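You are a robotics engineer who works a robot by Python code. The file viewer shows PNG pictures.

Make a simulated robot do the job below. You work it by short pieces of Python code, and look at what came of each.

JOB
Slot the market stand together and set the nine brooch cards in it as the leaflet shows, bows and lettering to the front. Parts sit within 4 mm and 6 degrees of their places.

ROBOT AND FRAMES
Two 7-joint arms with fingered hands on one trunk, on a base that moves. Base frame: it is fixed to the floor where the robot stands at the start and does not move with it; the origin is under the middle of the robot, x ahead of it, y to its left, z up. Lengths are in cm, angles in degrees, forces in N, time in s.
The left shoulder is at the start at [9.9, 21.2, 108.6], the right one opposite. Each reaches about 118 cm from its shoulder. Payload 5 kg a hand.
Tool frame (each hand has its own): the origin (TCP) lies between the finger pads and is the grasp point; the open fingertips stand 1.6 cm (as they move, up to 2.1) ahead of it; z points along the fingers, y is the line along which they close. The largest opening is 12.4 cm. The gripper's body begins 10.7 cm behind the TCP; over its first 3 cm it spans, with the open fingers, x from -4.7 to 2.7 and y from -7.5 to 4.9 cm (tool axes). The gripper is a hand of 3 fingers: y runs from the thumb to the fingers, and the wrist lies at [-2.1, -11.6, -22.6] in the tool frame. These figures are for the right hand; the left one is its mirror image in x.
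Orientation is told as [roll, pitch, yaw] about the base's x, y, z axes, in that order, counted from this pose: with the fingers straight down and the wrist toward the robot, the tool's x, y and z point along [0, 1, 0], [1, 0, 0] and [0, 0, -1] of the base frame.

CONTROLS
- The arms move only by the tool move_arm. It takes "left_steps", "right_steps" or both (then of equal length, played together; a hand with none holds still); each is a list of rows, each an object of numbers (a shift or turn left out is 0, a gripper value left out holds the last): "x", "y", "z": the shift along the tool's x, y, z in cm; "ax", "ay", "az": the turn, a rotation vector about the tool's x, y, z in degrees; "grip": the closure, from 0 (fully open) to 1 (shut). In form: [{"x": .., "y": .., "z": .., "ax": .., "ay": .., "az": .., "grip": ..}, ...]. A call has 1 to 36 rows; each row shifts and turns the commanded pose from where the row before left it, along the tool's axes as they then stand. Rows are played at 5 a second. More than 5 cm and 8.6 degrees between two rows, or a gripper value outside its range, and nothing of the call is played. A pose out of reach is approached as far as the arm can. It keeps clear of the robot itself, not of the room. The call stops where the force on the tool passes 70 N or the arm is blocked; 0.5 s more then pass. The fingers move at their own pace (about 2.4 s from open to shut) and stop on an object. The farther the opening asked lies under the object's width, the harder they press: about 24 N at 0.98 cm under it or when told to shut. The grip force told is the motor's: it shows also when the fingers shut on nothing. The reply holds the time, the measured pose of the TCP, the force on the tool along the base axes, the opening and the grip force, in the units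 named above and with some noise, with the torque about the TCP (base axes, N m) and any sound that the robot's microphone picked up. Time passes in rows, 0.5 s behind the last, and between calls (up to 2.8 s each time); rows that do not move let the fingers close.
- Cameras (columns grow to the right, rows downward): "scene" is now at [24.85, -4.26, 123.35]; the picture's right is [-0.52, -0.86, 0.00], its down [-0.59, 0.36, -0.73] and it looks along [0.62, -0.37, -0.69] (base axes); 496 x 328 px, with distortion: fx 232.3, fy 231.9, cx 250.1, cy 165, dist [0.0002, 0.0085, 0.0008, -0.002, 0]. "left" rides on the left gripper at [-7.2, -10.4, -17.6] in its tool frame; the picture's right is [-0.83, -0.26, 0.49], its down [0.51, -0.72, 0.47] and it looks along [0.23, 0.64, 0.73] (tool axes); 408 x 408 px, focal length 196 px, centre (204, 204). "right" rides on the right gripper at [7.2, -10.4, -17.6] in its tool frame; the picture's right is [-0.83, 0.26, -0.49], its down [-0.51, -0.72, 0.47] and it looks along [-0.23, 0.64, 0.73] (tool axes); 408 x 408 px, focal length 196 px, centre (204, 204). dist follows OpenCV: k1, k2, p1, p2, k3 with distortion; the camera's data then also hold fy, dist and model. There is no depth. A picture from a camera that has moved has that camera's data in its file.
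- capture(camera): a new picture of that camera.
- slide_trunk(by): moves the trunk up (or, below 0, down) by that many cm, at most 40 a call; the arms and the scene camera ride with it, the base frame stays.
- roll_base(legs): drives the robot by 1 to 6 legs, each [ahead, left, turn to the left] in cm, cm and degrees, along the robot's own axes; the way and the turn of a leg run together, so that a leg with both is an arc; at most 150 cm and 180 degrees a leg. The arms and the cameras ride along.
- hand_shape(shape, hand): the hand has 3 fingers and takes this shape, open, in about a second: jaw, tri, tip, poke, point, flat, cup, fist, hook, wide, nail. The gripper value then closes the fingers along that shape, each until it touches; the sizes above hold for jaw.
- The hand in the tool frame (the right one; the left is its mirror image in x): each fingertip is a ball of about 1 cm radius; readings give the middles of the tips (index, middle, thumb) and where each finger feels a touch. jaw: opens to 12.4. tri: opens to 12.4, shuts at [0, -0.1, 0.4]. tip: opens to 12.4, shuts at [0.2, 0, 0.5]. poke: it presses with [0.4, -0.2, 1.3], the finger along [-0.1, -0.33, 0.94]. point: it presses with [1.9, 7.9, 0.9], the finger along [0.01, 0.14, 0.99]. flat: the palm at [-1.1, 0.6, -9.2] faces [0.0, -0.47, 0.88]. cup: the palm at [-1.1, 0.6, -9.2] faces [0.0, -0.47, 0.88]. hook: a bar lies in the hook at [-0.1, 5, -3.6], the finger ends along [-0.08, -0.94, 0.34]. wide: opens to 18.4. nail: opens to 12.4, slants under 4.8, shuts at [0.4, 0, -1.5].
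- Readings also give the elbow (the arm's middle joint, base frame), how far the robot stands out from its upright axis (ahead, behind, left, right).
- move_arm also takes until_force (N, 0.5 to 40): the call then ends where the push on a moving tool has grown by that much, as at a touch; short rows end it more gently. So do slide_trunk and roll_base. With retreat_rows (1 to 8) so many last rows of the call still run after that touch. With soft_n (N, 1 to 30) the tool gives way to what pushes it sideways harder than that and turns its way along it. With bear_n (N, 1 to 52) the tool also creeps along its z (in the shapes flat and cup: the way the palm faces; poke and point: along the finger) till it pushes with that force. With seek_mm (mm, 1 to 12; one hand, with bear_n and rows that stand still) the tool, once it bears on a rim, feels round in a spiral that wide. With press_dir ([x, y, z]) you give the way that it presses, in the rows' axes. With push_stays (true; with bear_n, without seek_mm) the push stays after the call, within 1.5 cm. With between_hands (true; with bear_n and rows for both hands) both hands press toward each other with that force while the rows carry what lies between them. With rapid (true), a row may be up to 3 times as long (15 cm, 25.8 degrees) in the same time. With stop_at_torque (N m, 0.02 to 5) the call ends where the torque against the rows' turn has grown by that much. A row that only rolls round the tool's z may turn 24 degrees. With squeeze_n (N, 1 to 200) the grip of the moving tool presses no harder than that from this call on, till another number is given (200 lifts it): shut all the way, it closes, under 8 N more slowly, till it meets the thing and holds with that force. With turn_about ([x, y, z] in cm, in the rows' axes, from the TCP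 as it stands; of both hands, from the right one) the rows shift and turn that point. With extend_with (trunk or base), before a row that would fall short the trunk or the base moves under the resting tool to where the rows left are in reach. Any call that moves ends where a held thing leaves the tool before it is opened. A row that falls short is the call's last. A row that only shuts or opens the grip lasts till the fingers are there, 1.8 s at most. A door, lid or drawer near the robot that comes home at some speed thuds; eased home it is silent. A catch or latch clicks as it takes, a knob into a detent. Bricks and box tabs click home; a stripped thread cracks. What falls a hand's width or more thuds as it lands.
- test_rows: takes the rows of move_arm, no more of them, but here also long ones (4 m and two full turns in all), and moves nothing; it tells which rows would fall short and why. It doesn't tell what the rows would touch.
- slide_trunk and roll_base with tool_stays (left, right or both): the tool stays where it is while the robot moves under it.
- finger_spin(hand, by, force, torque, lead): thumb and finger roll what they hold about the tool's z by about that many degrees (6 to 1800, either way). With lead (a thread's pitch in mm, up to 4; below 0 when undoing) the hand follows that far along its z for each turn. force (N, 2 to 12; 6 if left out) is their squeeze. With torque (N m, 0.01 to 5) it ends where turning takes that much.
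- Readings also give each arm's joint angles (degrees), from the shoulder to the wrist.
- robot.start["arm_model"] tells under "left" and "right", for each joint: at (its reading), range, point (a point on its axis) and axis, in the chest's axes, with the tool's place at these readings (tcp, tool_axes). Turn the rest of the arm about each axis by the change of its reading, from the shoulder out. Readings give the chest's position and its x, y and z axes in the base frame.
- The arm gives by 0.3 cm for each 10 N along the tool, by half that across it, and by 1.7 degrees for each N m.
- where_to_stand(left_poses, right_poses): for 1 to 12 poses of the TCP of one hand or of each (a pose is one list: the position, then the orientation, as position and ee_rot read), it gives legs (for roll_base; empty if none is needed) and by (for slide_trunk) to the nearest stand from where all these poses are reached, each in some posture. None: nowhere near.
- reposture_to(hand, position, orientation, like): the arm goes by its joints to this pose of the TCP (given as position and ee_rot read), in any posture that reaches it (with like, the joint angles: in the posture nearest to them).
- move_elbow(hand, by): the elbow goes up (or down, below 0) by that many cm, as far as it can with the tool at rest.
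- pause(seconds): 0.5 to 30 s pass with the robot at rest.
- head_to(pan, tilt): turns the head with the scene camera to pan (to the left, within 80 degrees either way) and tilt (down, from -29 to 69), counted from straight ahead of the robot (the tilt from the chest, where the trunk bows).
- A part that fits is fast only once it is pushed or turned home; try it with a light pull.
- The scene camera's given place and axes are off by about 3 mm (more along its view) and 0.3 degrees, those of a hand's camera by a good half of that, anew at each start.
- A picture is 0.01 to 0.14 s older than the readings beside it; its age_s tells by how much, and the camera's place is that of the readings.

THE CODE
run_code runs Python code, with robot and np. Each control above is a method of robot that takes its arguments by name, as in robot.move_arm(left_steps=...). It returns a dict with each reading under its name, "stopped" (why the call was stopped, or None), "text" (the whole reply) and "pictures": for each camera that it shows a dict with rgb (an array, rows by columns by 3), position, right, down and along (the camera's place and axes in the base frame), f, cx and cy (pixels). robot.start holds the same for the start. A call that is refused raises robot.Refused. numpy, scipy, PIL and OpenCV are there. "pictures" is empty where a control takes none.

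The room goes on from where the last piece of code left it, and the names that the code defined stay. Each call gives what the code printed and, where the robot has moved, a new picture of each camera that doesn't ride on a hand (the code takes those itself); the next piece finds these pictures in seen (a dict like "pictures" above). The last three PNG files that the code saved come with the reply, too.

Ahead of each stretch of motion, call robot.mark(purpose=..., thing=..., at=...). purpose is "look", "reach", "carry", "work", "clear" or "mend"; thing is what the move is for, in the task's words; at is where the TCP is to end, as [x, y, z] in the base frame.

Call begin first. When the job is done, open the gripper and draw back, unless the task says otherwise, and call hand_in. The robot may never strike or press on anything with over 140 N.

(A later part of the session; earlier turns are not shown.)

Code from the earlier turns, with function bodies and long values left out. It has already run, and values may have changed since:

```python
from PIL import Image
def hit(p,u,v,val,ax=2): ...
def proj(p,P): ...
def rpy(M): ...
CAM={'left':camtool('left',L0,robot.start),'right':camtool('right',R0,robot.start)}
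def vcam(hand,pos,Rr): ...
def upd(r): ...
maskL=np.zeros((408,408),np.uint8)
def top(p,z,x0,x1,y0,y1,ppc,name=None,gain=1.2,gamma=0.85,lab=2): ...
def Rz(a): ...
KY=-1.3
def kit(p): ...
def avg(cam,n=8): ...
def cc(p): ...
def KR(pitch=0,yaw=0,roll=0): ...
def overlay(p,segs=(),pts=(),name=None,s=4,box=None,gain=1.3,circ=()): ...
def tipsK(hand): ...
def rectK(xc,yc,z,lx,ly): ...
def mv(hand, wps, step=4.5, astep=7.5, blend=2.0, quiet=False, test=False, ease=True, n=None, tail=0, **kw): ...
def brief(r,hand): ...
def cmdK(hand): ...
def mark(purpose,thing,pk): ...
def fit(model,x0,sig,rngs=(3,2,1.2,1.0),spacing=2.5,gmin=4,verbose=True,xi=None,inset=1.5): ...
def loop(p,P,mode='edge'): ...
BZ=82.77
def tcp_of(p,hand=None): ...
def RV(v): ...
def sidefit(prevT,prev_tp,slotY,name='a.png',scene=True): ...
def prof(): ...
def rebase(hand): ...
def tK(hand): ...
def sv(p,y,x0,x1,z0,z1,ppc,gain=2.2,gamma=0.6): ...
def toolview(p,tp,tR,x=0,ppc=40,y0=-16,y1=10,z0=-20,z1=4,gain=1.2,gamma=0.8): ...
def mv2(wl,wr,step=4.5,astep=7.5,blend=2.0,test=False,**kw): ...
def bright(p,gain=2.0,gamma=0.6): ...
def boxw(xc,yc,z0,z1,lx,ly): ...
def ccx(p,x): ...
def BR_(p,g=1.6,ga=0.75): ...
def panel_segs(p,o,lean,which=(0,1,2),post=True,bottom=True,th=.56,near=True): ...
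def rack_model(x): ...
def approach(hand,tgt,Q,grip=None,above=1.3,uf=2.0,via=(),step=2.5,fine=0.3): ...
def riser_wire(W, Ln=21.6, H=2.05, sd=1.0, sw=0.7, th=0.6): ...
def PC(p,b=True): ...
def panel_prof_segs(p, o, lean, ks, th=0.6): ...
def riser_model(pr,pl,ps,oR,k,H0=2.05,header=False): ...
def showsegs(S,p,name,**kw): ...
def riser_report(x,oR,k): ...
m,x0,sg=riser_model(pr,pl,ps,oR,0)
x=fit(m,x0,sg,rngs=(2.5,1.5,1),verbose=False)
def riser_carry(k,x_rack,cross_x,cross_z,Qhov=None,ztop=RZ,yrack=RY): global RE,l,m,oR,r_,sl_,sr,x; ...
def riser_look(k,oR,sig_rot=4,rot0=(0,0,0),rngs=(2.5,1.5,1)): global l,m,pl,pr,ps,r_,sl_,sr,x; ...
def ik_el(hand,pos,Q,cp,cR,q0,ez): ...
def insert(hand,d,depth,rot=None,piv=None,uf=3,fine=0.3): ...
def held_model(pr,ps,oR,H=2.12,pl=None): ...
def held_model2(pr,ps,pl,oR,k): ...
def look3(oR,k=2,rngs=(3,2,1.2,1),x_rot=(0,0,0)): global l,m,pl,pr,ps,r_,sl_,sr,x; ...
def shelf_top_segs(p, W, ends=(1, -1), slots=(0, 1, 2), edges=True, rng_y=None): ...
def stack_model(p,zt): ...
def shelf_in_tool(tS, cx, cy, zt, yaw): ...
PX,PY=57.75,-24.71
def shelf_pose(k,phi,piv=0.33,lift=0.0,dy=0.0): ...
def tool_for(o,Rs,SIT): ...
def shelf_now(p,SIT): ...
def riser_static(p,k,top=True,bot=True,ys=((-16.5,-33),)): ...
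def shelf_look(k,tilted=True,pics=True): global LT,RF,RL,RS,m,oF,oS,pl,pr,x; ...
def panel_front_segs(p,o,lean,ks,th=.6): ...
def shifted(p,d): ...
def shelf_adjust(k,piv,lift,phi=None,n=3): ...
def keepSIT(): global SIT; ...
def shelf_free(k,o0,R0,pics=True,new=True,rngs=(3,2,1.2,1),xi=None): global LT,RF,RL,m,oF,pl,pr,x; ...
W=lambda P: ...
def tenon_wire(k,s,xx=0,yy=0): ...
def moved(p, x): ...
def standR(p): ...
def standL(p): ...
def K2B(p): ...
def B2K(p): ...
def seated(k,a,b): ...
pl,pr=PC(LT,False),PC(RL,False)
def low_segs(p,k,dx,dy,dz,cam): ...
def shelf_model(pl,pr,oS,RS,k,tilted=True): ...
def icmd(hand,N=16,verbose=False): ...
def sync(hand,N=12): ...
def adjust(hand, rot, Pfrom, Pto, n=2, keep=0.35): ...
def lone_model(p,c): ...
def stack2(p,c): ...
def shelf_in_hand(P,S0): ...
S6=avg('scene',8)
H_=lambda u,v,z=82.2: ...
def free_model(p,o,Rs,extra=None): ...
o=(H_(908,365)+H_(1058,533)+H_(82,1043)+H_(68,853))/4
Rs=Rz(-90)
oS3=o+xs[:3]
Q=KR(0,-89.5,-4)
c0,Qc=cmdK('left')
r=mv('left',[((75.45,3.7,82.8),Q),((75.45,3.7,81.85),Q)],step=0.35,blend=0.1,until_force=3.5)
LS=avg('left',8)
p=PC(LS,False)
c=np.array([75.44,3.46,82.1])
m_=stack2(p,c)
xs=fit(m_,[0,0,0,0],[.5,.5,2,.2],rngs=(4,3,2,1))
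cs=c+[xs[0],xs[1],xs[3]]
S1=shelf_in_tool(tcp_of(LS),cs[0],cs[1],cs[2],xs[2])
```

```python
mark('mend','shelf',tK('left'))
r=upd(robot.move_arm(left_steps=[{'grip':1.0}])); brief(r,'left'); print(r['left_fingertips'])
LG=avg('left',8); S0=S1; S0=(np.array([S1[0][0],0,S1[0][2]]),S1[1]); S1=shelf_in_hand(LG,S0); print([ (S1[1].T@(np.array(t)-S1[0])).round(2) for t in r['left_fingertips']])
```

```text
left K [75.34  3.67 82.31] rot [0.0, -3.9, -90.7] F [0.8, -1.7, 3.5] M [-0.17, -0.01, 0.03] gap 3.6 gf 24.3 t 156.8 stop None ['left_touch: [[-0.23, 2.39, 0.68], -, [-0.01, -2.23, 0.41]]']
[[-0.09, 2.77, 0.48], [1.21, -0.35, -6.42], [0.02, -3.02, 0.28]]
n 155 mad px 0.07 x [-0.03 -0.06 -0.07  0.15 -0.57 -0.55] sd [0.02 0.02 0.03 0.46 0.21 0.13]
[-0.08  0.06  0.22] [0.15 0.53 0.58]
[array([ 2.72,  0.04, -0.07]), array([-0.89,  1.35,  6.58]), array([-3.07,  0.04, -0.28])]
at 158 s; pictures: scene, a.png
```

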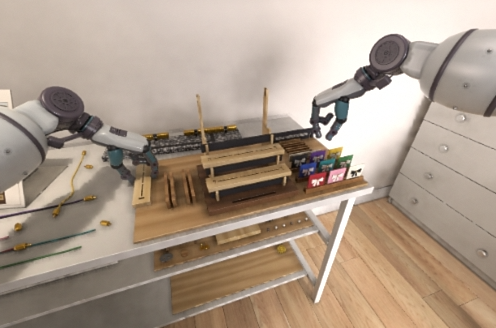

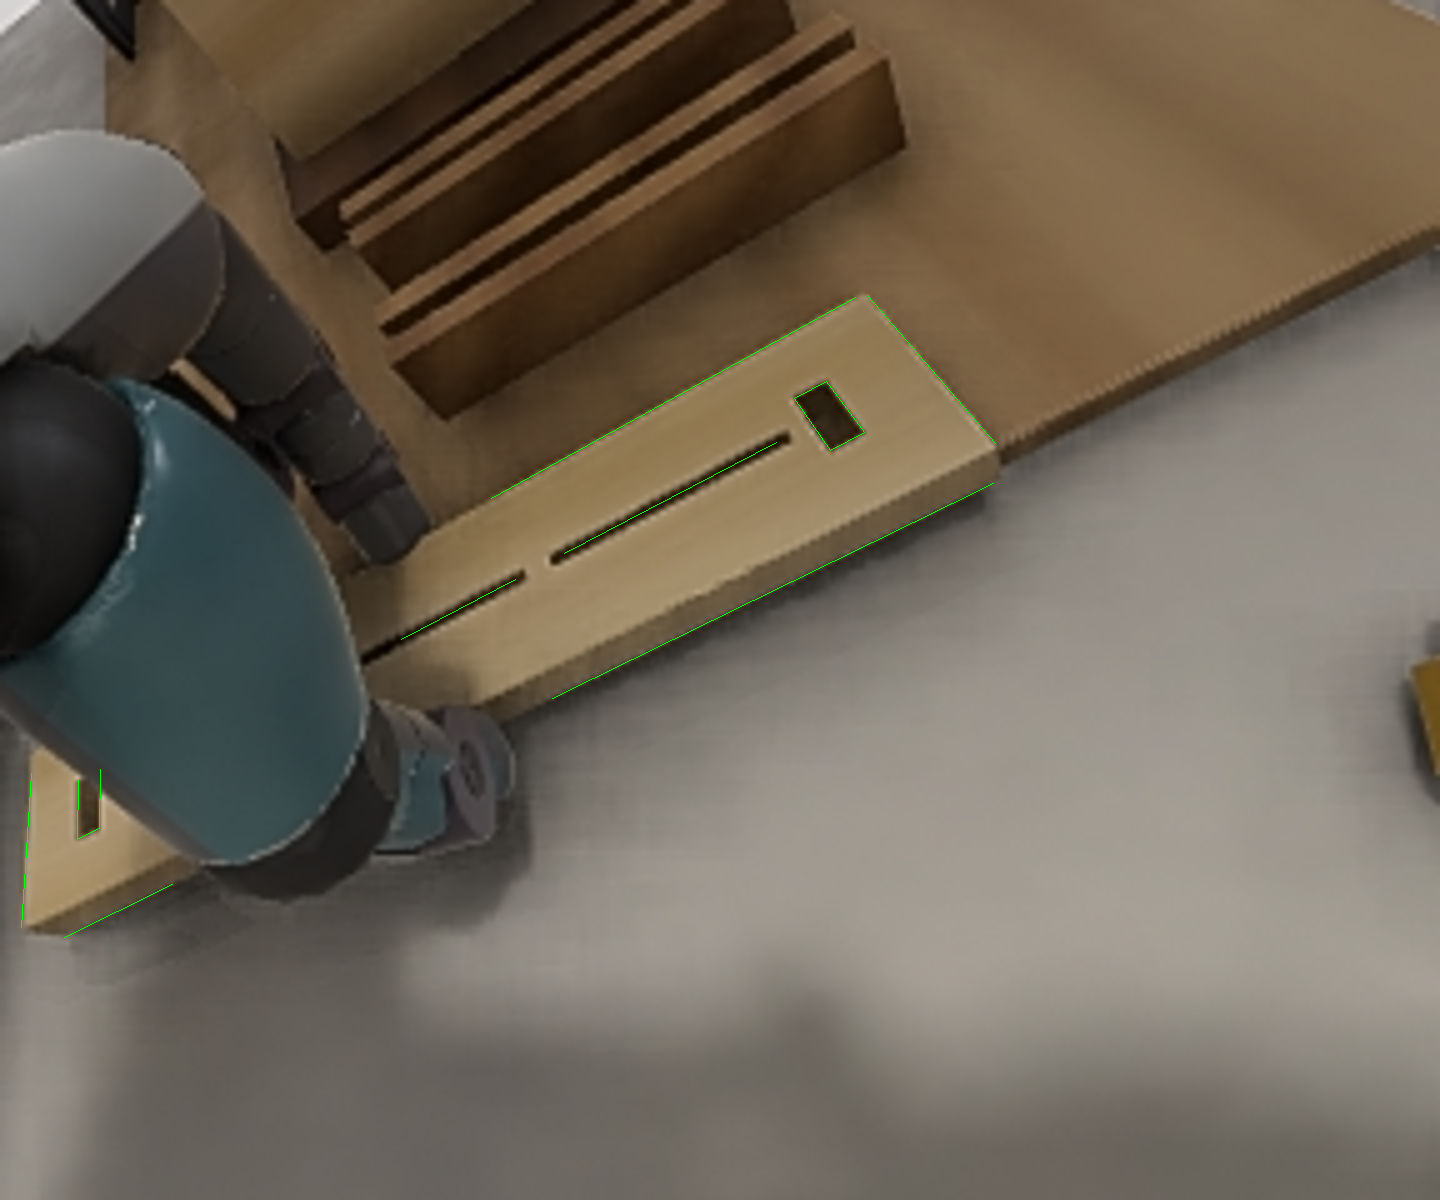

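```python
SIT=S1; sync('left'); c0,Qc=cmdK('left'); print(c0.round(2),tK('left').round(2))
mark('carry','shelf',c0+[0,0,1.2])
r=mv('left',[(c0+[0,0,1.2],Qc)],step=0.6,n=3); print(r['left_fingertips'])
LG2=avg('left',8); S2=shelf_in_hand(LG2,S1); print([ (S2[1].T@(np.array(t)-S2[0])).round(2) for t in r['left_fingertips']])
```

```text
[75.44  3.67 82.19] [75.3   3.5  82.22]
left K [75.34  3.57 83.46] rot [0.1, -3.6, -90.8] F [0.5, -0.2, -1.0] M [0.03, -0.03, -0.02] gap 3.56 gf 24.2 t 164.3 stop None ['left_touch: [[-0.08, 2.19, 0.51], -, [-0.14, -2.19, 0.37]]']
[[-0.09, 2.77, 0.48], [1.14, -0.19, -7.09], [-0.08, -2.99, 0.23]]
n 156 mad px 0.07 x [-0.05  0.01  0.01 -0.11  0.54  0.85] sd [0.02 0.02 0.03 0.45 0.21 0.13]
[-0.13  0.04  0.21] [-0.11 -0.48 -0.88]
[array([ 2.74,  0.05, -0.08]), array([-0.73,  1.28,  7.27]), array([-3.02,  0.04, -0.22])]
at 164 s; pictures: scene, a.png
```

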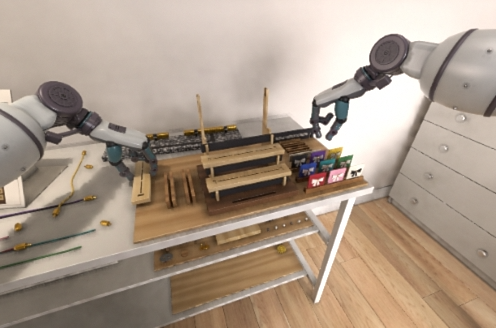

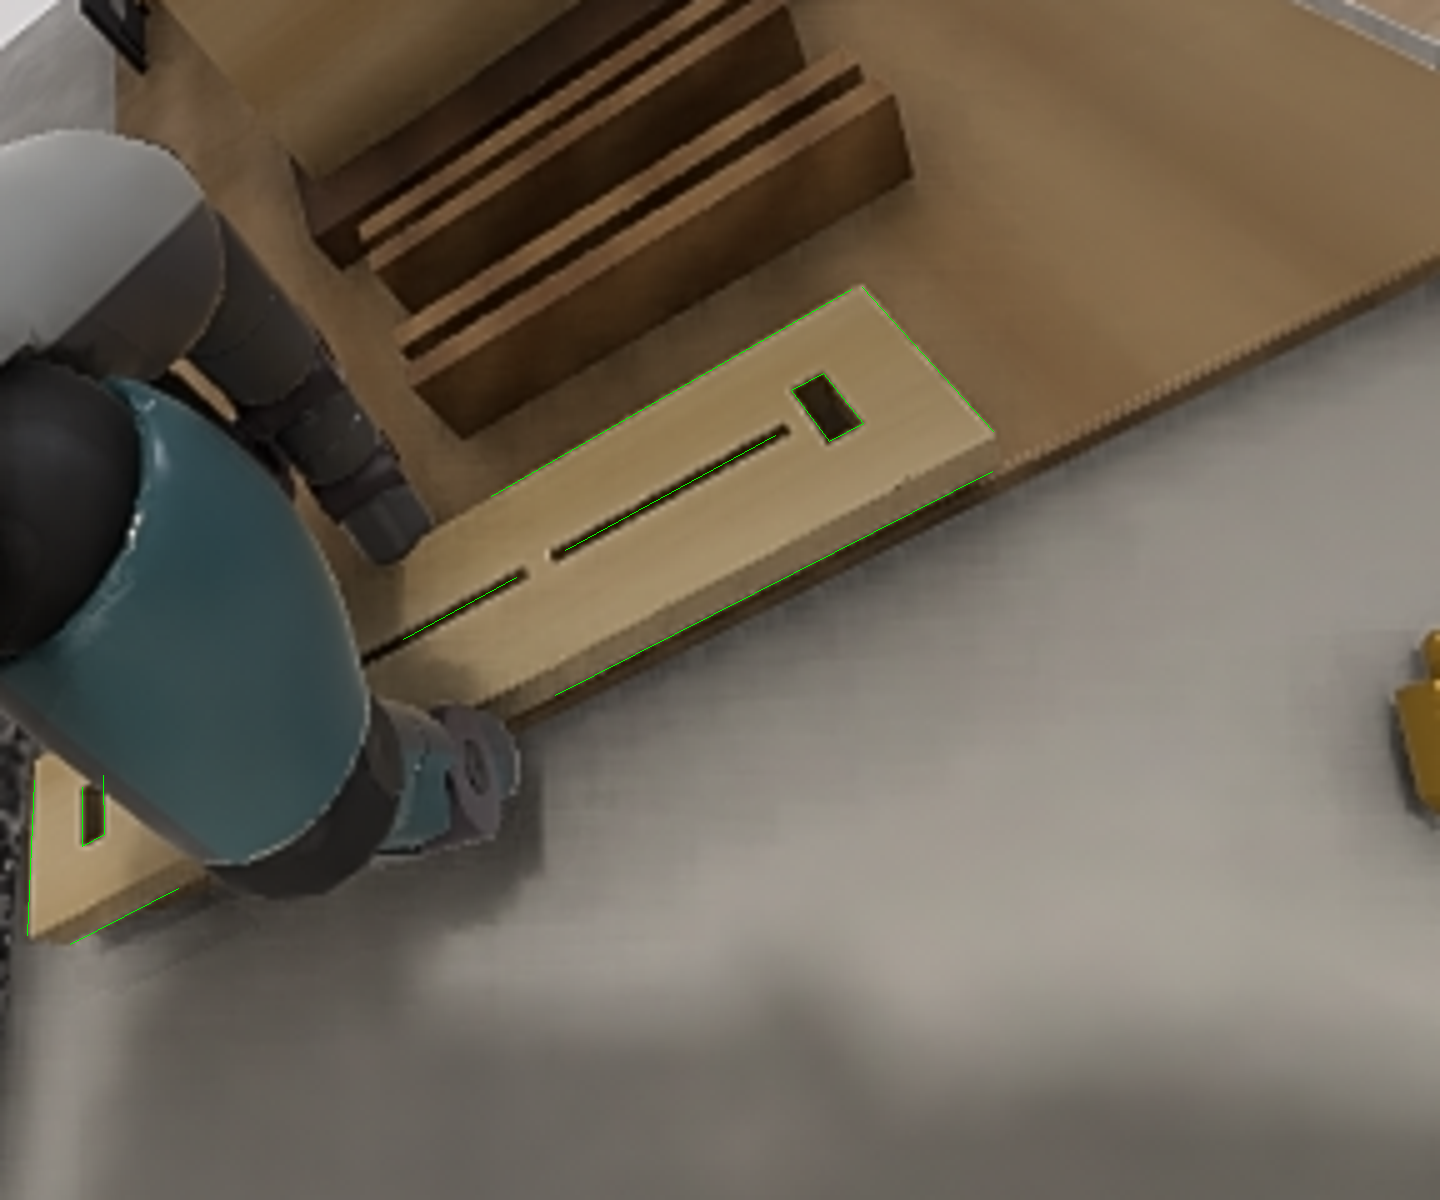

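```python
LG3=avg('left',8); S3=shelf_in_hand(LG3,S2); SIT=S3
oT,RT=shelf_pose(2,0,0.05,1.6); hv,QH=tool_for(oT,RT,SIT); print(hv.round(2),rpy(QH)); c0,Qc=cmdK('left')
QY=lambda yaw:Rz(yaw)@QH
mark('carry','shelf',hv)
wps=[(c0+[-0.5,0.2,4.5],Qc),((68,0.5,93.5),QY(-60)),((64,-8,97.7),QY(-25)),((65.3,-19,98),QY(-4)),(hv+[-2.2,0,0.8],QH),(hv+[-0.6,0,0.15],QH),(hv,QH)]
mv('left',wps,step=3.0,astep=6,test=True)
r=mv('left',wps,step=3.0,astep=6)
out=shelf_look(2,False,pics=False); print(x[22:].round(2)); showsegs(m(x),pl,'a.png',s=4.5,box=(110,140,408,408)); showsegs(m(x),pr,'b.png',s=6,box=(20,0,250,215));
```

```text
n 156 mad px 0.07 x [-0.   -0.   -0.   -0.02 -0.01  0.01] sd [0.02 0.02 0.03 0.45 0.22 0.13]
[-0.13  0.04  0.21] [-0.02  0.01 -0.01]
[ 69.99 -24.58  96.68] [-0.08847026 -3.89137937 -1.1136127 ]
20 every row is in reach
left fingertips at the last pose, as now bent (base frame): [[73.0, -24.8, 96.3], [69.5, -23.5, 103.7], [67.2, -24.7, 96.1]]
left K [ 70.17 -24.6   96.69] rot [0.0, -3.7, -1.1] F [-0.4, -0.1, -0.7] M [-0.01, -0.02, -0.02] gap 3.55 gf 24.0 t 168.8 stop None ['left_touch: [[-0.11, 2.26, 0.54], -, [-0.14, -2.25, 0.37]]']
mad 0.16 d [-0.04  0.03  0.08 -0.6   0.44 -0.14] cams [-0.03  0.02 -0.03 -0.14 -0.34  0.11] dims [ 4.45 22.99  1.09  1.48  0.71] pan [ 0.04  0.    0.05  0.02 -0.05  0.2   0.02 -0.08]
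rot [ 0.51 -0.67 -0.09]
side 1 front lower edge [0.01 0.05 1.45] mortise [2.26 0.05 1.43]
side -1 front lower edge [-0.03  0.03  1.67] mortise [2.22 0.03 1.65]
[ 0.2   0.02 -0.08]
at 169 s; pictures: scene, a.png, b.png
```

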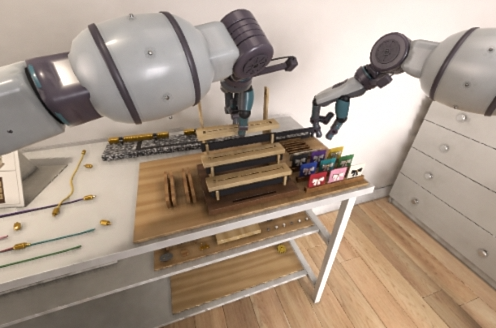

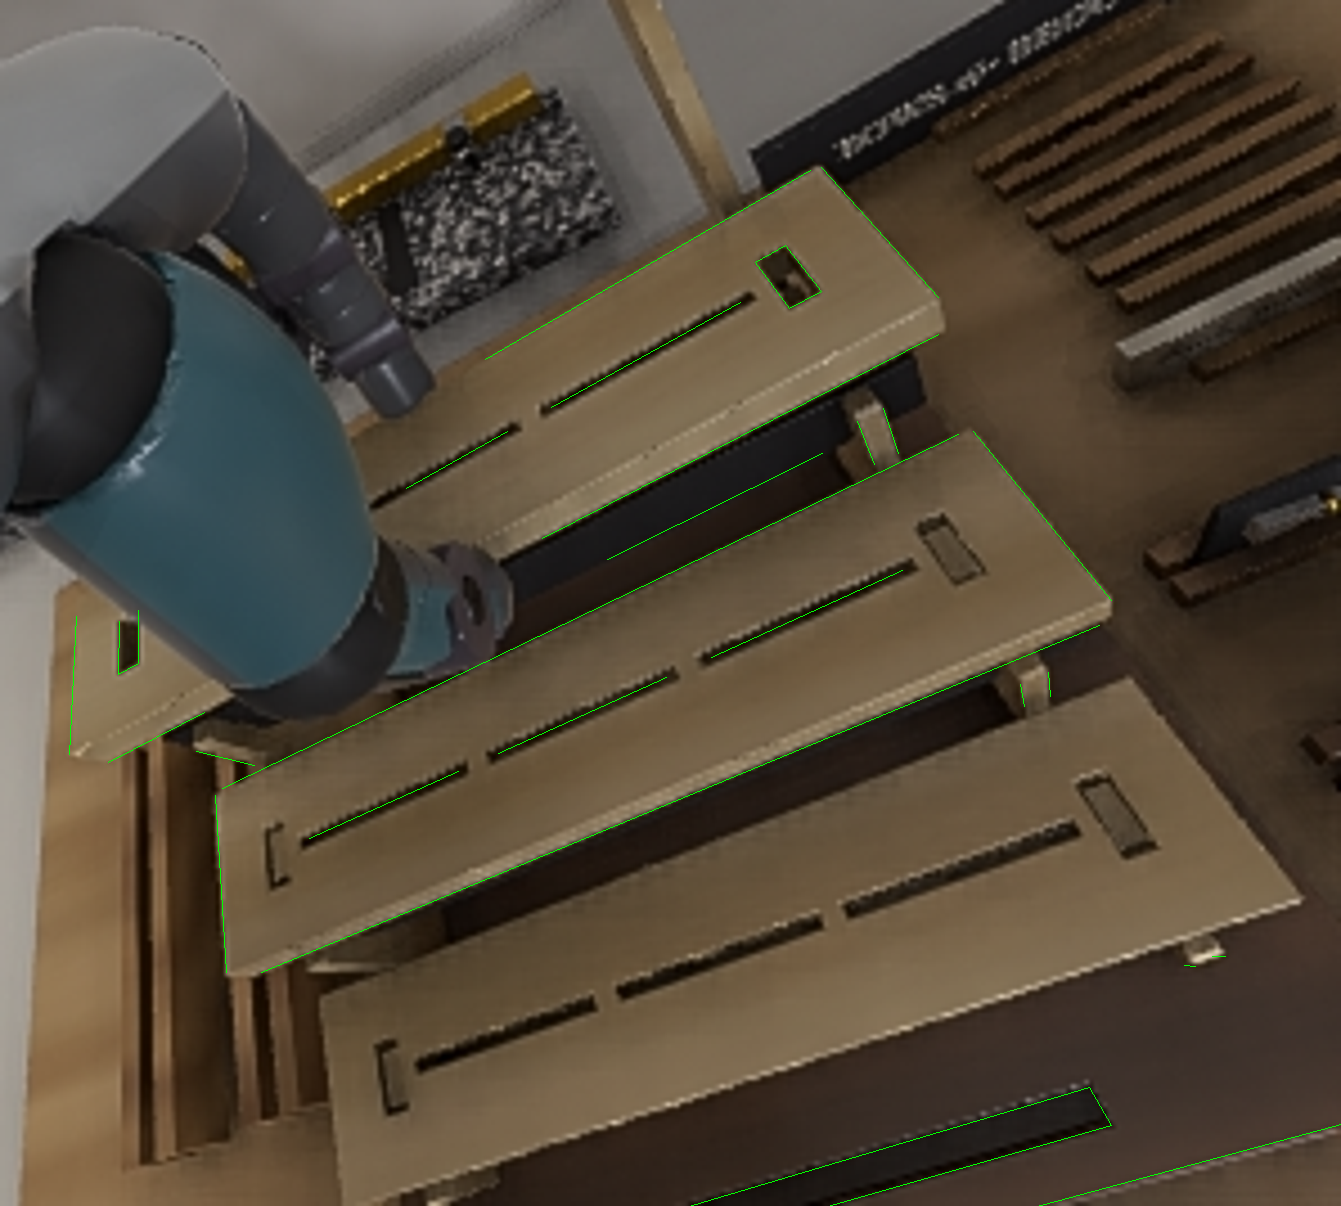

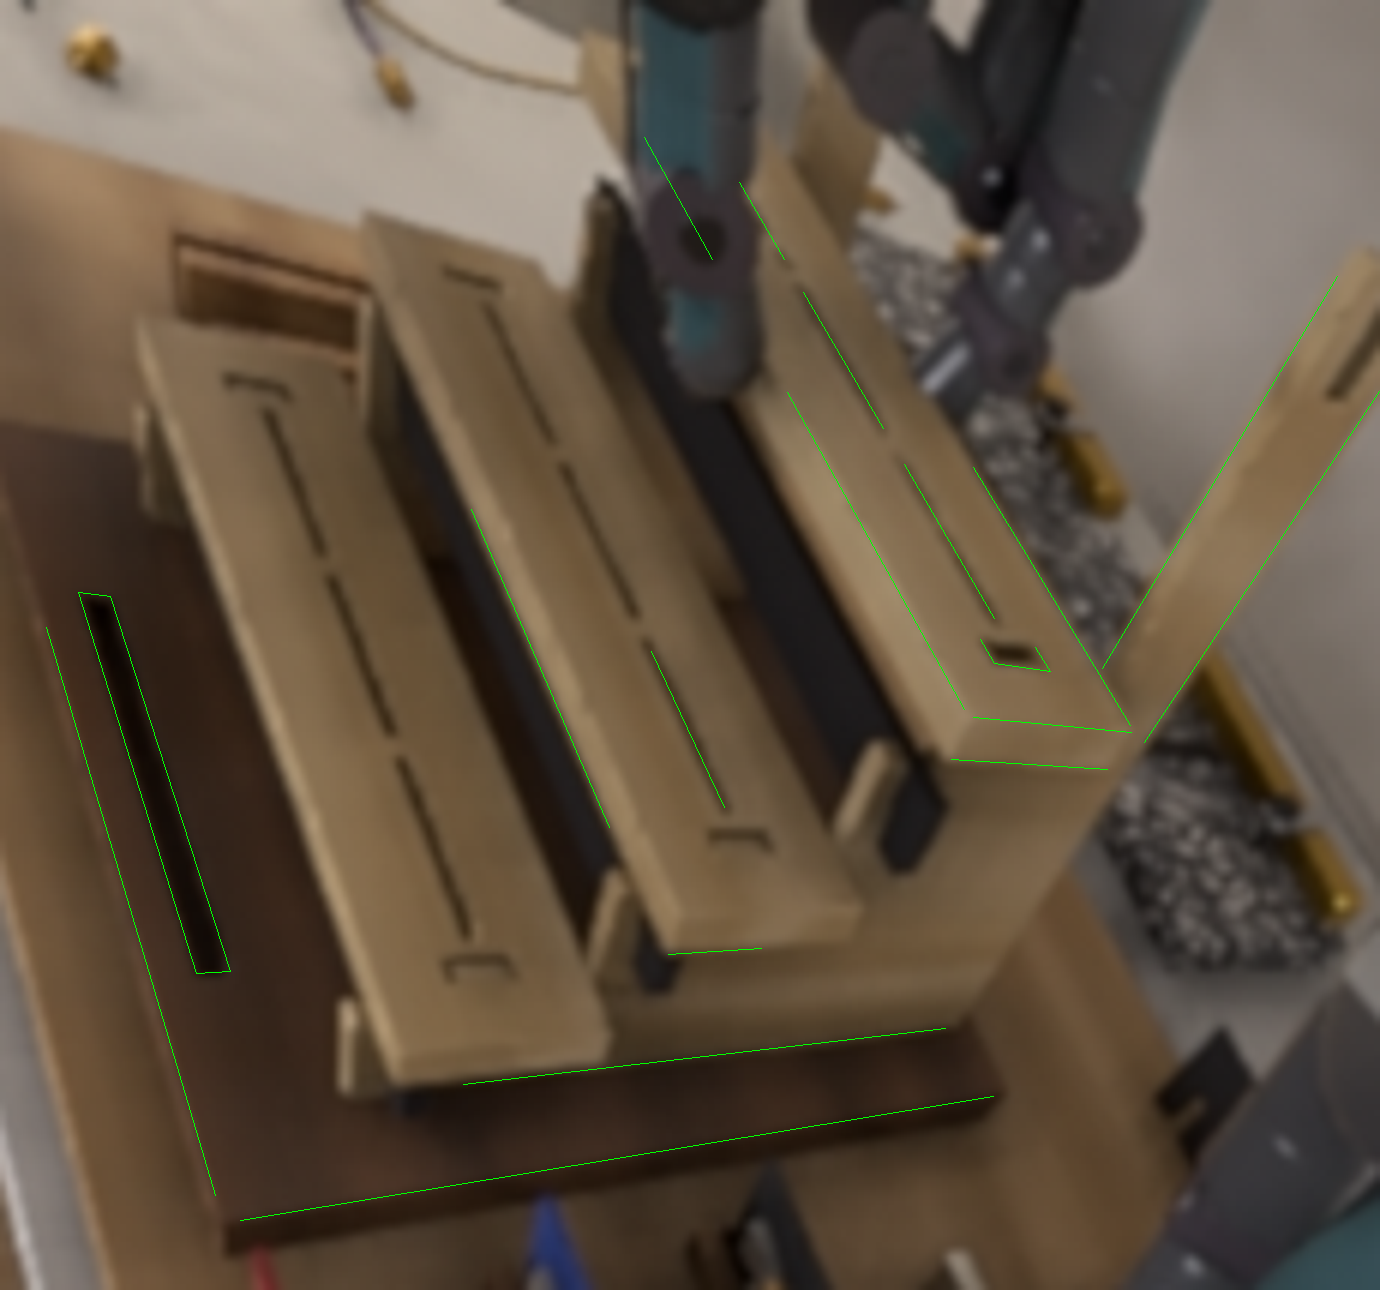

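```python
LT2=avg('left',24); a=shifted(PC(LT2,False),x[6:9])
ims=[]
for k in (0,1):
    X=PX+5*k+2.5; Z=BZ+3+4*k+1.1
    ims.append(np.array(top(a,Z,X-2.6,X+2.8,PY-9.5-1.5,PY-9.5+1.5,160,None,1.5,0.85,1)))
    ims.append(np.array(top(a,Z,X-2.6,X+2.8,PY+9.5-1.5,PY+9.5+1.5,160,None,1.5,0.85,1)))
print([i.shape for i in ims]); Image.fromarray(np.hstack(ims)).save('a.png'); print(a['position'])
```

```text
[(863, 480, 3), (863, 480, 3), (863, 480, 3), (863, 480, 3)]
[ 58.53368113 -31.8727129  113.45070949]
at 169 s; pictures: a.png
```

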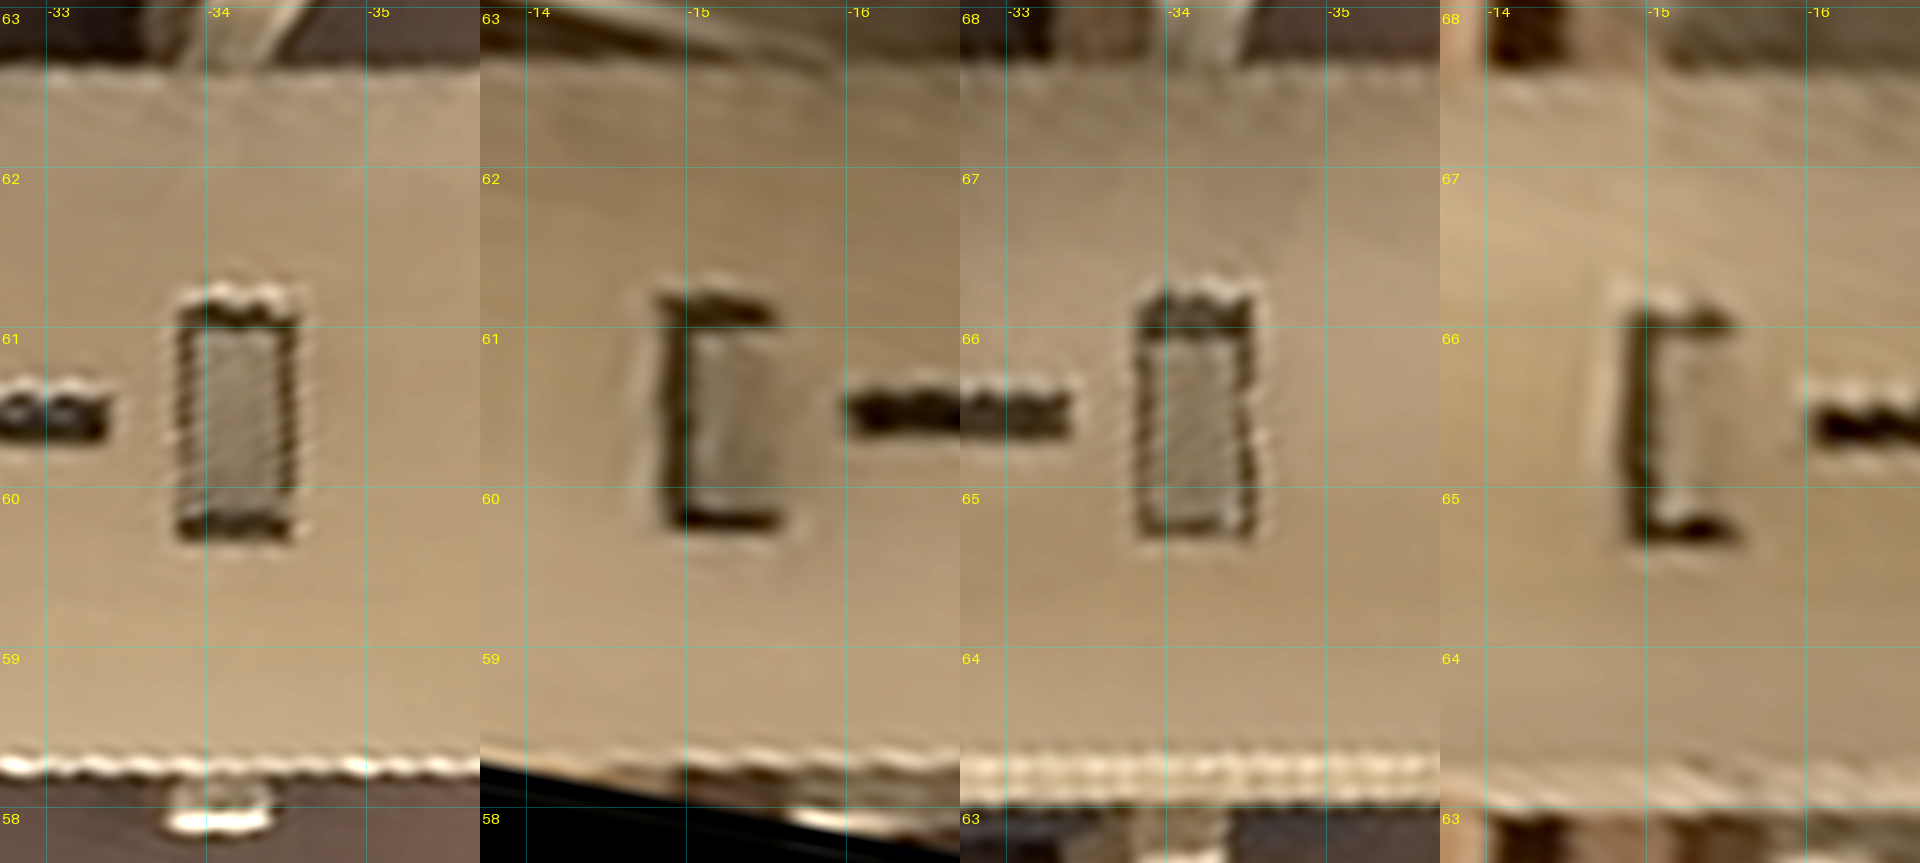

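```python
keepSIT()
r=shelf_adjust(2,0.375,1.25,phi=0,n=3); brief(r,'left')
out=shelf_look(2,False,pics=False); print(x[22:].round(2))
```

```text
rot [ 0.67 -0.51  0.1 ] shift [ 0.38 -0.04 -0.31]
lag [-0.04 -0.    0.13] [ 0.   -0.05  0.1 ]
left K [ 70.43 -24.63  96.3 ] rot [0.4, -4.5, -1.3] F [-0.8, -0.2, -1.1] M [0.01, 0.06, 0.0] gap 3.55 gf 24.0 t 169.7 stop None ['left_touch: [[-0.03, 2.24, 0.54], -, [-0.09, -2.23, 0.44]]']
mad 0.16 d [ 0.02  0.04  0.01  0.05 -0.    0.01] cams [-0.01 -0.04 -0.01 -0.14 -0.3   0.03] dims [ 4.45 22.99  1.1   1.48  0.71] pan [ 0.03 -0.    0.01  0.02 -0.21  0.18  0.01  0.02]
rot [-0.23 -0.07 -0.16]
side 1 front lower edge [0.35 0.02 1.23] mortise [2.6  0.01 1.24]
side -1 front lower edge [ 0.32 -0.01  1.25] mortise [ 2.57 -0.01  1.26]
[0.18 0.01 0.02]
at 170 s; pictures: scene
```

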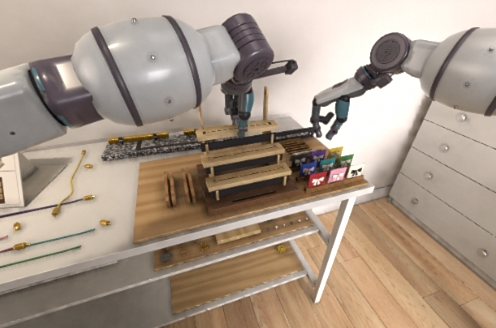

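```python
keepSIT()
mark('carry','shelf',tK('left')+[0.04,0,-1.2])
r,dz=insert('left',(0.04,0.0),1.3,uf=2.5,fine=0.2)
out=shelf_look(2,False,pics=False); print(x[22:].round(2)); showsegs(m(x),pl,'a.png',s=4.5,box=(110,140,408,408)); overlay(pr,name='b.png',s=6,box=(20,0,250,215));
```

```text
left went down 1.1 of 1.3 at [ 70.4  -24.55  95.17] aim [ 70.39 -24.69] F [-0.4, 0.1, 0.6] M [-0.02, -0.01, -0.01] stopped stopped in row 9 (left hand): the force on the tool changed  gap 3.55 []
mad 0.15 d [ 0.02 -0.01  0.    0.16 -0.19  0.14] cams [-0.    0.   -0.02 -0.14 -0.28 -0.01] dims [ 4.45 23.01  1.08  1.5   0.74] pan [ 0.03 -0.    0.01  0.03  0.09  0.18  0.01  0.04]
rot [-0.46  0.05 -0.05]
side 1 front lower edge [0.39 0.05 0.13] mortise [2.64 0.05 0.15]
side -1 front lower edge [0.4  0.02 0.11] mortise [2.65 0.02 0.13]
[0.18 0.01 0.04]
at 172 s; pictures: scene, a.png, b.png
```

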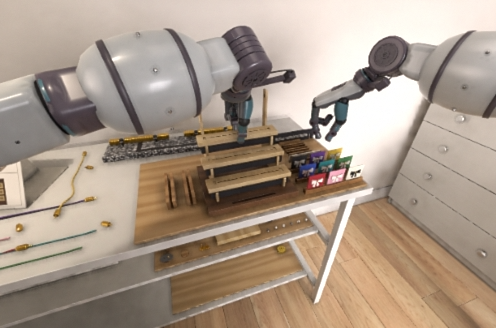

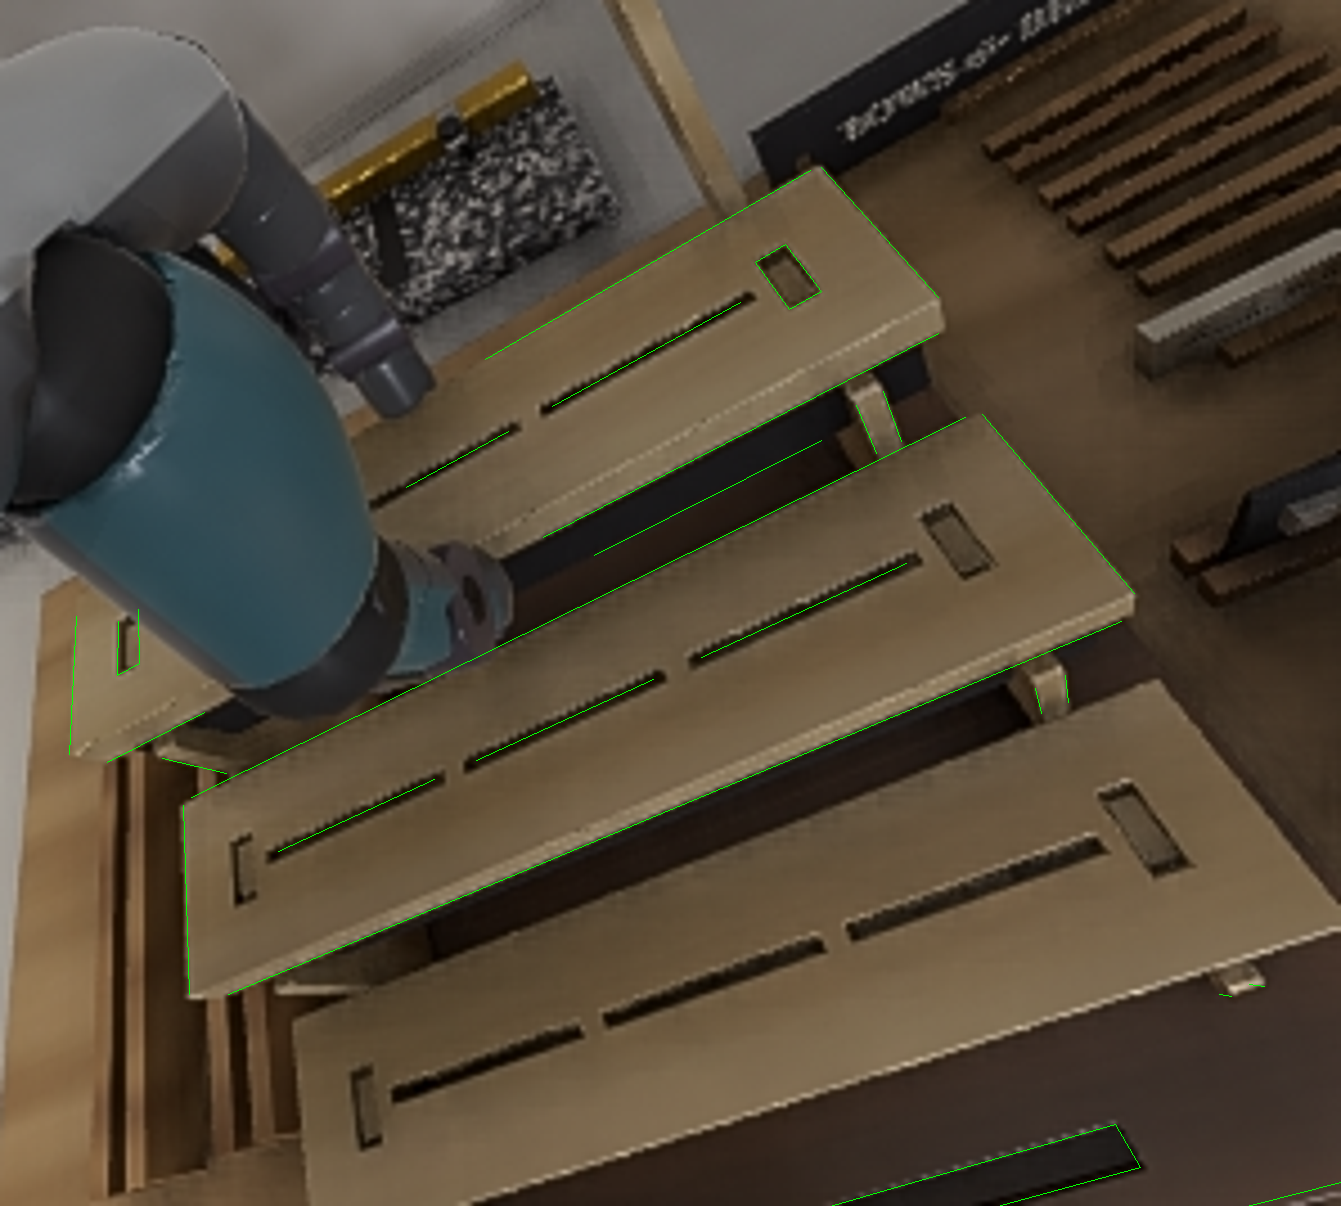

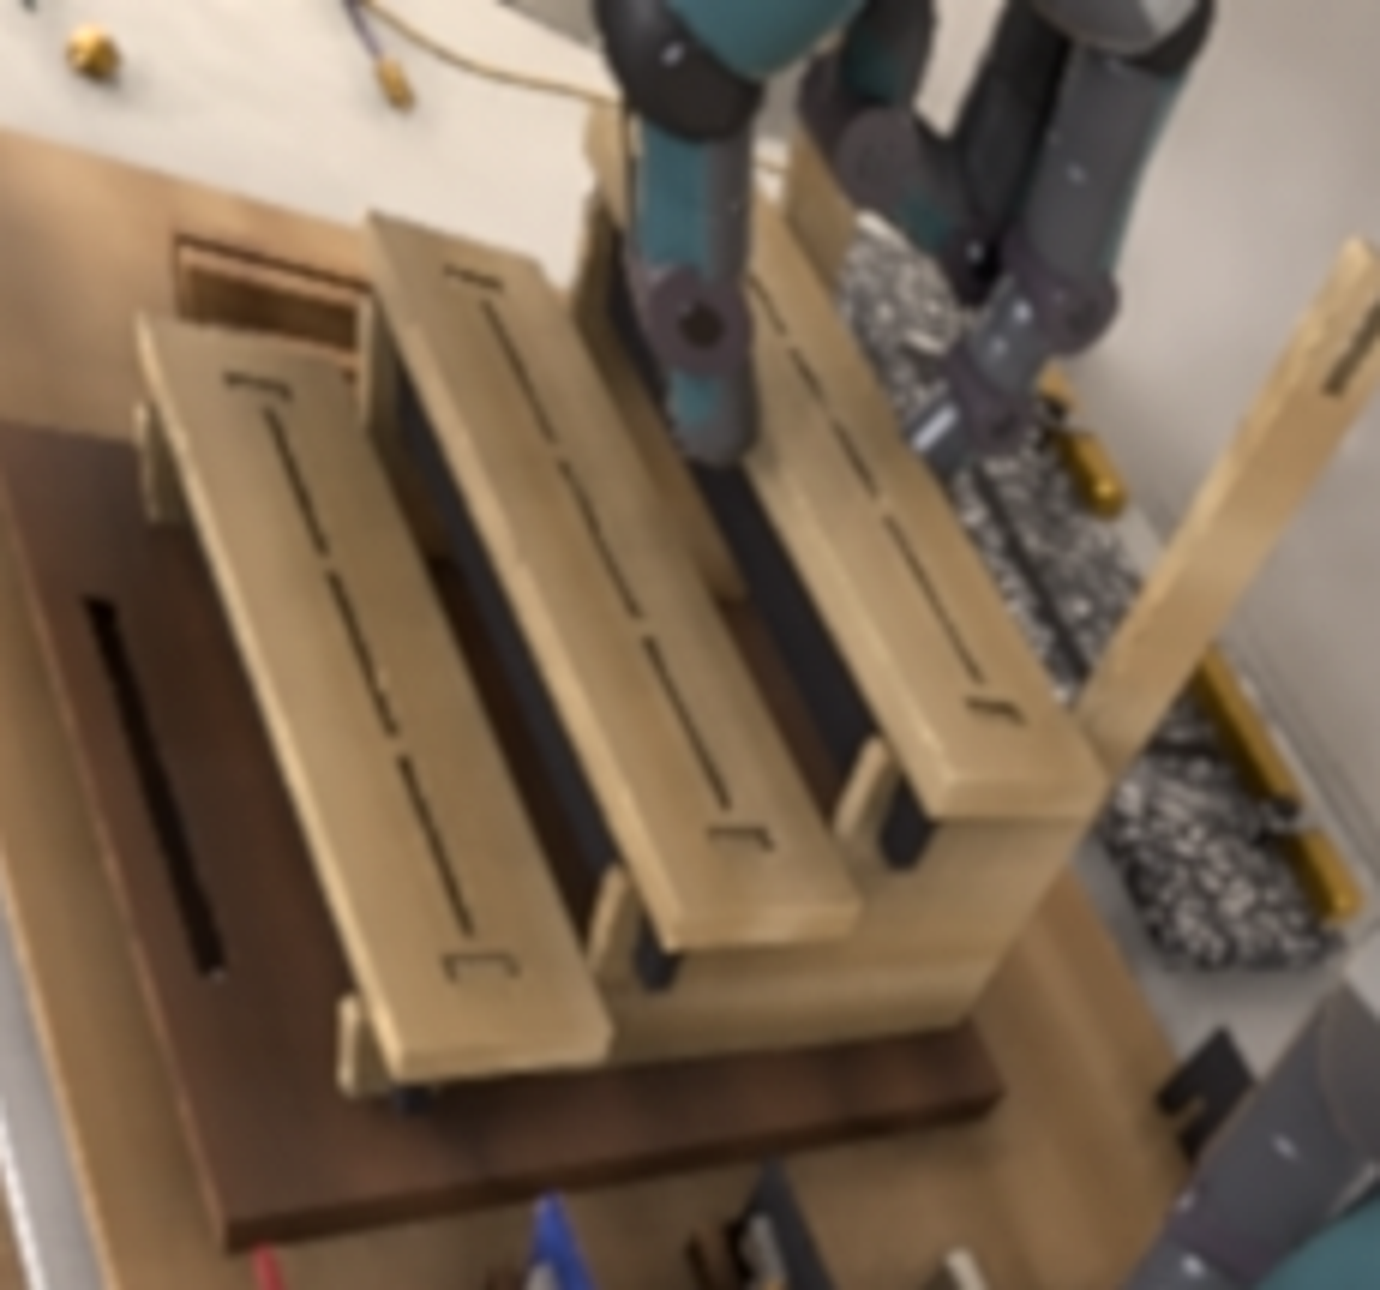

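```python
LT3=avg('left',24); a=shifted(PC(LT3,False),x[6:9]); print(a['position'])
im=[np.array(top(a,BZ+4.15+4*k,PX+5*k+1.9,PX+5*k+3.4,-34,-24,140,None,1.5,0.85,1)) for k in (0,1,2)]
Image.fromarray(np.vstack(im)).save('a.png')
print(maskL.shape,maskL.dtype)
```

```text
[ 58.62894934 -31.98549648 111.84412057]
(408, 408) uint8
at 172 s; pictures: a.png
```

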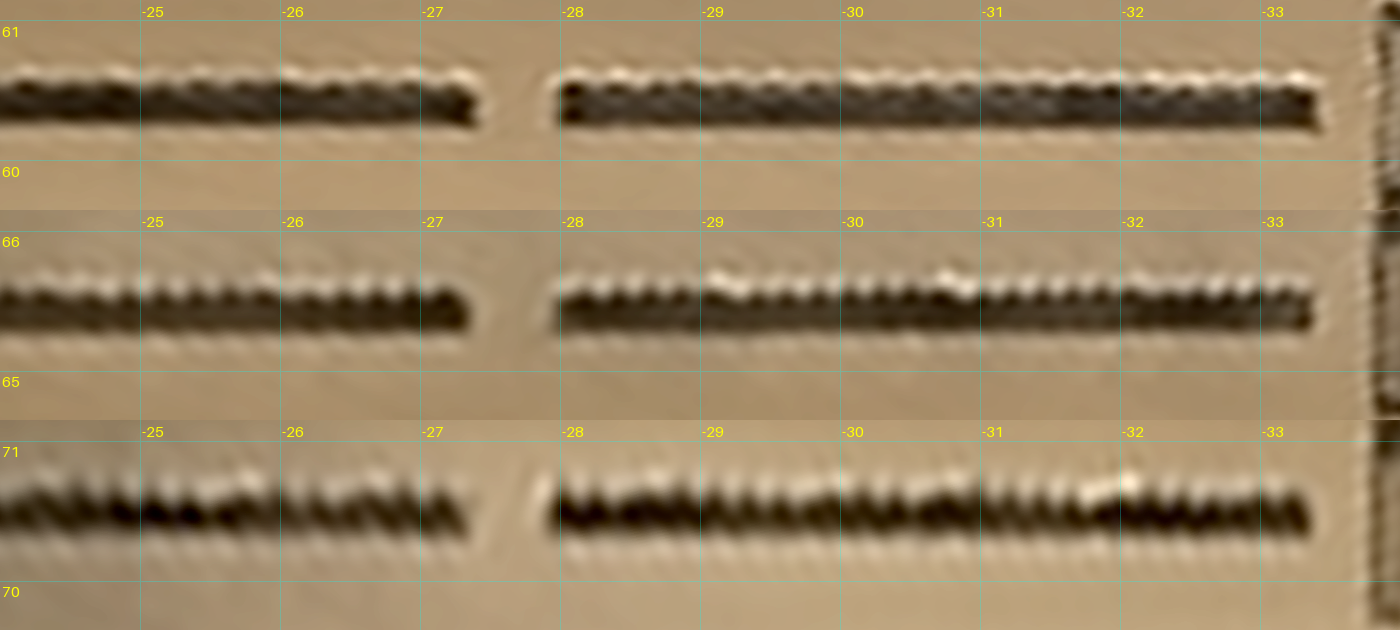

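```python
from scipy import ndimage as ndi
ml=ndi.distance_transform_edt(maskL==0)
SX=[60.40,65.43,70.46]; SZ=[86.9,90.9,94.9]; SY=[-18.69,-24.69,-30.69]
pts=np.array([(SX[k],y+dy,SZ[k]+dz) for k in range(3) for y in SY for dy in (-2.7,2.7) for dz in (0,5.5)]+[(73.8,-15.2,105.5),(73.8,-34.2,105.5),(56.1,-18.7,82.8),(56.1,-30.7,82.8)])
res=[]
for yaw in (-40,-50,-60,-70,-80,-90):
  for roll in (0,-10,-20,-30):
    for camp in [(cx,cy,cz) for cx in (62,65) for cy in (0,4) for cz in (104,107,110)]:
        Q=KR(0,yaw,roll); Qk=Rz(-KY)@Q; t=np.array(camp)-Qk@CAM['left']['p']
        v=kit(vcam('left',K2B(t),Q)); uv=proj(v,pts)
        if uv.min()<10 or uv.max()>398: continue
        cl=min(ml[int(b),int(a_)] for a_,b in uv)
        tips=np.array([t+Qk@np.array(q) for q in [(0,4,1.3),(0,-4,1.3),(0,6,-4),(3,5,-4),(0,5,-10),(-3,5,-10)]])
        if cl>8 and tips[:,2].min()>85 and tips[:,1].min()>-10: res.append((yaw,roll,camp,t.round(1),round(cl),round(uv.min()),tips[:,1].min().round(1)))
for q in res: print(q)
```

```text
(-60, -10, (62, 4, 107), array([73.6, -4.5, 90.6]), 59, 10, np.float64(-8.9))
(-60, -10, (62, 4, 110), array([73.6, -4.5, 93.6]), 54, 34, np.float64(-8.9))
(-70, 0, (62, 4, 110), array([72.5, -3.5, 92.4]), 40, 12, np.float64(-9.2))
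at 172 s; pictures: none, as the robot has not moved
```

```python
res=[]
for yaw in (-55,-60,-65,-70,-75,-80,-90):
  for roll in (0,-5,-10,-15,-20,-25):
   for pit in (0,10):
    for camp in [(cx,cy,cz) for cx in (64,66) for cy in (2,4,6) for cz in (105,108,111)]:
        Q=KR(pit,yaw,roll); Qk=Rz(-KY)@Q; t=np.array(camp)-Qk@CAM['left']['p']
        v=kit(vcam('left',K2B(t),Q)); uv=proj(v,pts)
        if uv.min()<8 or uv.max()>400: continue
        cl=min(ml[int(b),int(a_)] for a_,b in uv)
        tips=np.array([t+Qk@np.array(q) for q in [(0,4,1.3),(0,-4,1.3),(0,6,-4),(3,5,-4),(0,5,-10),(-3,5,-10)]])
        if cl>8 and tips[:,2].min()>85 and tips[:,1].min()>-11: res.append((yaw,roll,pit,camp,t.round(1),round(cl),round(uv.min()),float(tips[:,1].min().round(1))))
res.sort(key=lambda q:(q[3][1]+0.5*q[3][2],-q[6]))
for q in res[:30]: print(q)
```

```text
(-55, -20, 10, (64, 4, 105), array([72.8, -6.9, 88.3]), 57, 20, -10.5)
(-55, -20, 10, (66, 4, 105), array([74.8, -6.9, 88.3]), 72, 15, -10.5)
(-60, -10, 0, (64, 2, 111), array([75.6, -6.5, 94.6]), 56, 39, -10.9)
(-55, -10, 10, (64, 2, 111), array([72.8, -5.8, 92.6]), 49, 17, -10.1)
(-55, -10, 10, (66, 2, 111), array([74.8, -5.8, 92.6]), 64, 12, -10.1)
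(-60, -5, 0, (64, 2, 111), array([75.6, -5.1, 93.9]), 68, 12, -10.0)
(-55, -20, 10, (64, 4, 108), array([72.8, -6.9, 91.3]), 46, 45, -10.5)
(-55, -20, 10, (66, 4, 108), array([74.8, -6.9, 91.3]), 60, 42, -10.5)
(-60, -15, 0, (64, 4, 108), array([75.6, -5.9, 92.4]), 64, 38, -9.9)
(-60, -15, 10, (64, 4, 108), array([72.4, -6.4, 90.7]), 43, 31, -10.5)
(-60, -15, 10, (66, 4, 108), array([74.4, -6.4, 90.7]), 58, 27, -10.5)
(-65, -10, 0, (64, 4, 108), array([75.1, -5.5, 91.8]), 58, 26, -10.2)
(-65, -10, 0, (66, 4, 108), array([77.1, -5.5, 91.8]), 74, 18, -10.2)
(-65, -10, 10, (64, 4, 108), array([71.9, -5.8, 90.2]), 38, 18, -10.5)
(-55, -15, 10, (64, 4, 108), array([72.8, -5.4, 90.4]), 57, 16, -9.3)
(-70, -5, 0, (64, 4, 108), array([74.5, -5. , 91.1]), 50, 15, -10.3)
(-55, -15, 10, (66, 4, 108), array([74.8, -5.4, 90.4]), 71, 12, -9.3)
(-65, -10, 10, (66, 4, 108), array([73.9, -5.8, 90.2]), 53, 12, -10.5)
(-60, -10, 0, (64, 4, 108), array([75.6, -4.5, 91.6]), 72, 10, -8.9)
(-65, -20, 0, (64, 6, 105), array([75.1, -6.2, 90.7]), 57, 53, -10.0)
(-55, -25, 10, (64, 6, 105), array([72.8, -6.3, 89.3]), 54, 48, -10.0)
(-65, -20, 10, (64, 6, 105), array([71.9, -6.7, 89.1]), 36, 48, -10.7)
(-55, -25, 10, (66, 6, 105), array([74.8, -6.3, 89.3]), 68, 44, -10.0)
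(-65, -20, 10, (66, 6, 105), array([73.9, -6.7, 89.1]), 51, 43, -10.7)
(-70, -15, 0, (64, 6, 105), array([74.5, -5.8, 89.9]), 49, 42, -10.2)
(-60, -20, 0, (64, 6, 105), array([75.6, -5.2, 90.3]), 71, 39, -8.9)
(-70, -15, 0, (66, 6, 105), array([76.5, -5.8, 89.9]), 65, 35, -10.2)
(-70, -15, 10, (64, 6, 105), array([71.3, -6.2, 88.4]), 32, 35, -10.7)
(-60, -20, 10, (64, 6, 105), array([72.4, -5.8, 88.7]), 51, 33, -9.7)
(-75, -10, 0, (64, 6, 105), array([73.8, -5.3, 89.1]), 41, 32, -10.3)
at 172 s; pictures: none, as the robot has not moved
```

```python
RN=avg('right',16); S7=avg('scene',16)
overlay(PC(RN,False),name='a.png',s=3.4,gain=1.2)
sc=PC(S7,False); uv=proj(sc,[(59.5,-48.5,85)])[0].astype(int); overlay(sc,name='b.png',s=14,box=(uv[0]-45,uv[1]-32,uv[0]+45,uv[1]+32),gain=1.1)
overlay(PC(LT3,False),name='c.png',s=3.4,gain=1.4);
```

```text
at 172 s; pictures: a.png, b.png, c.png
```

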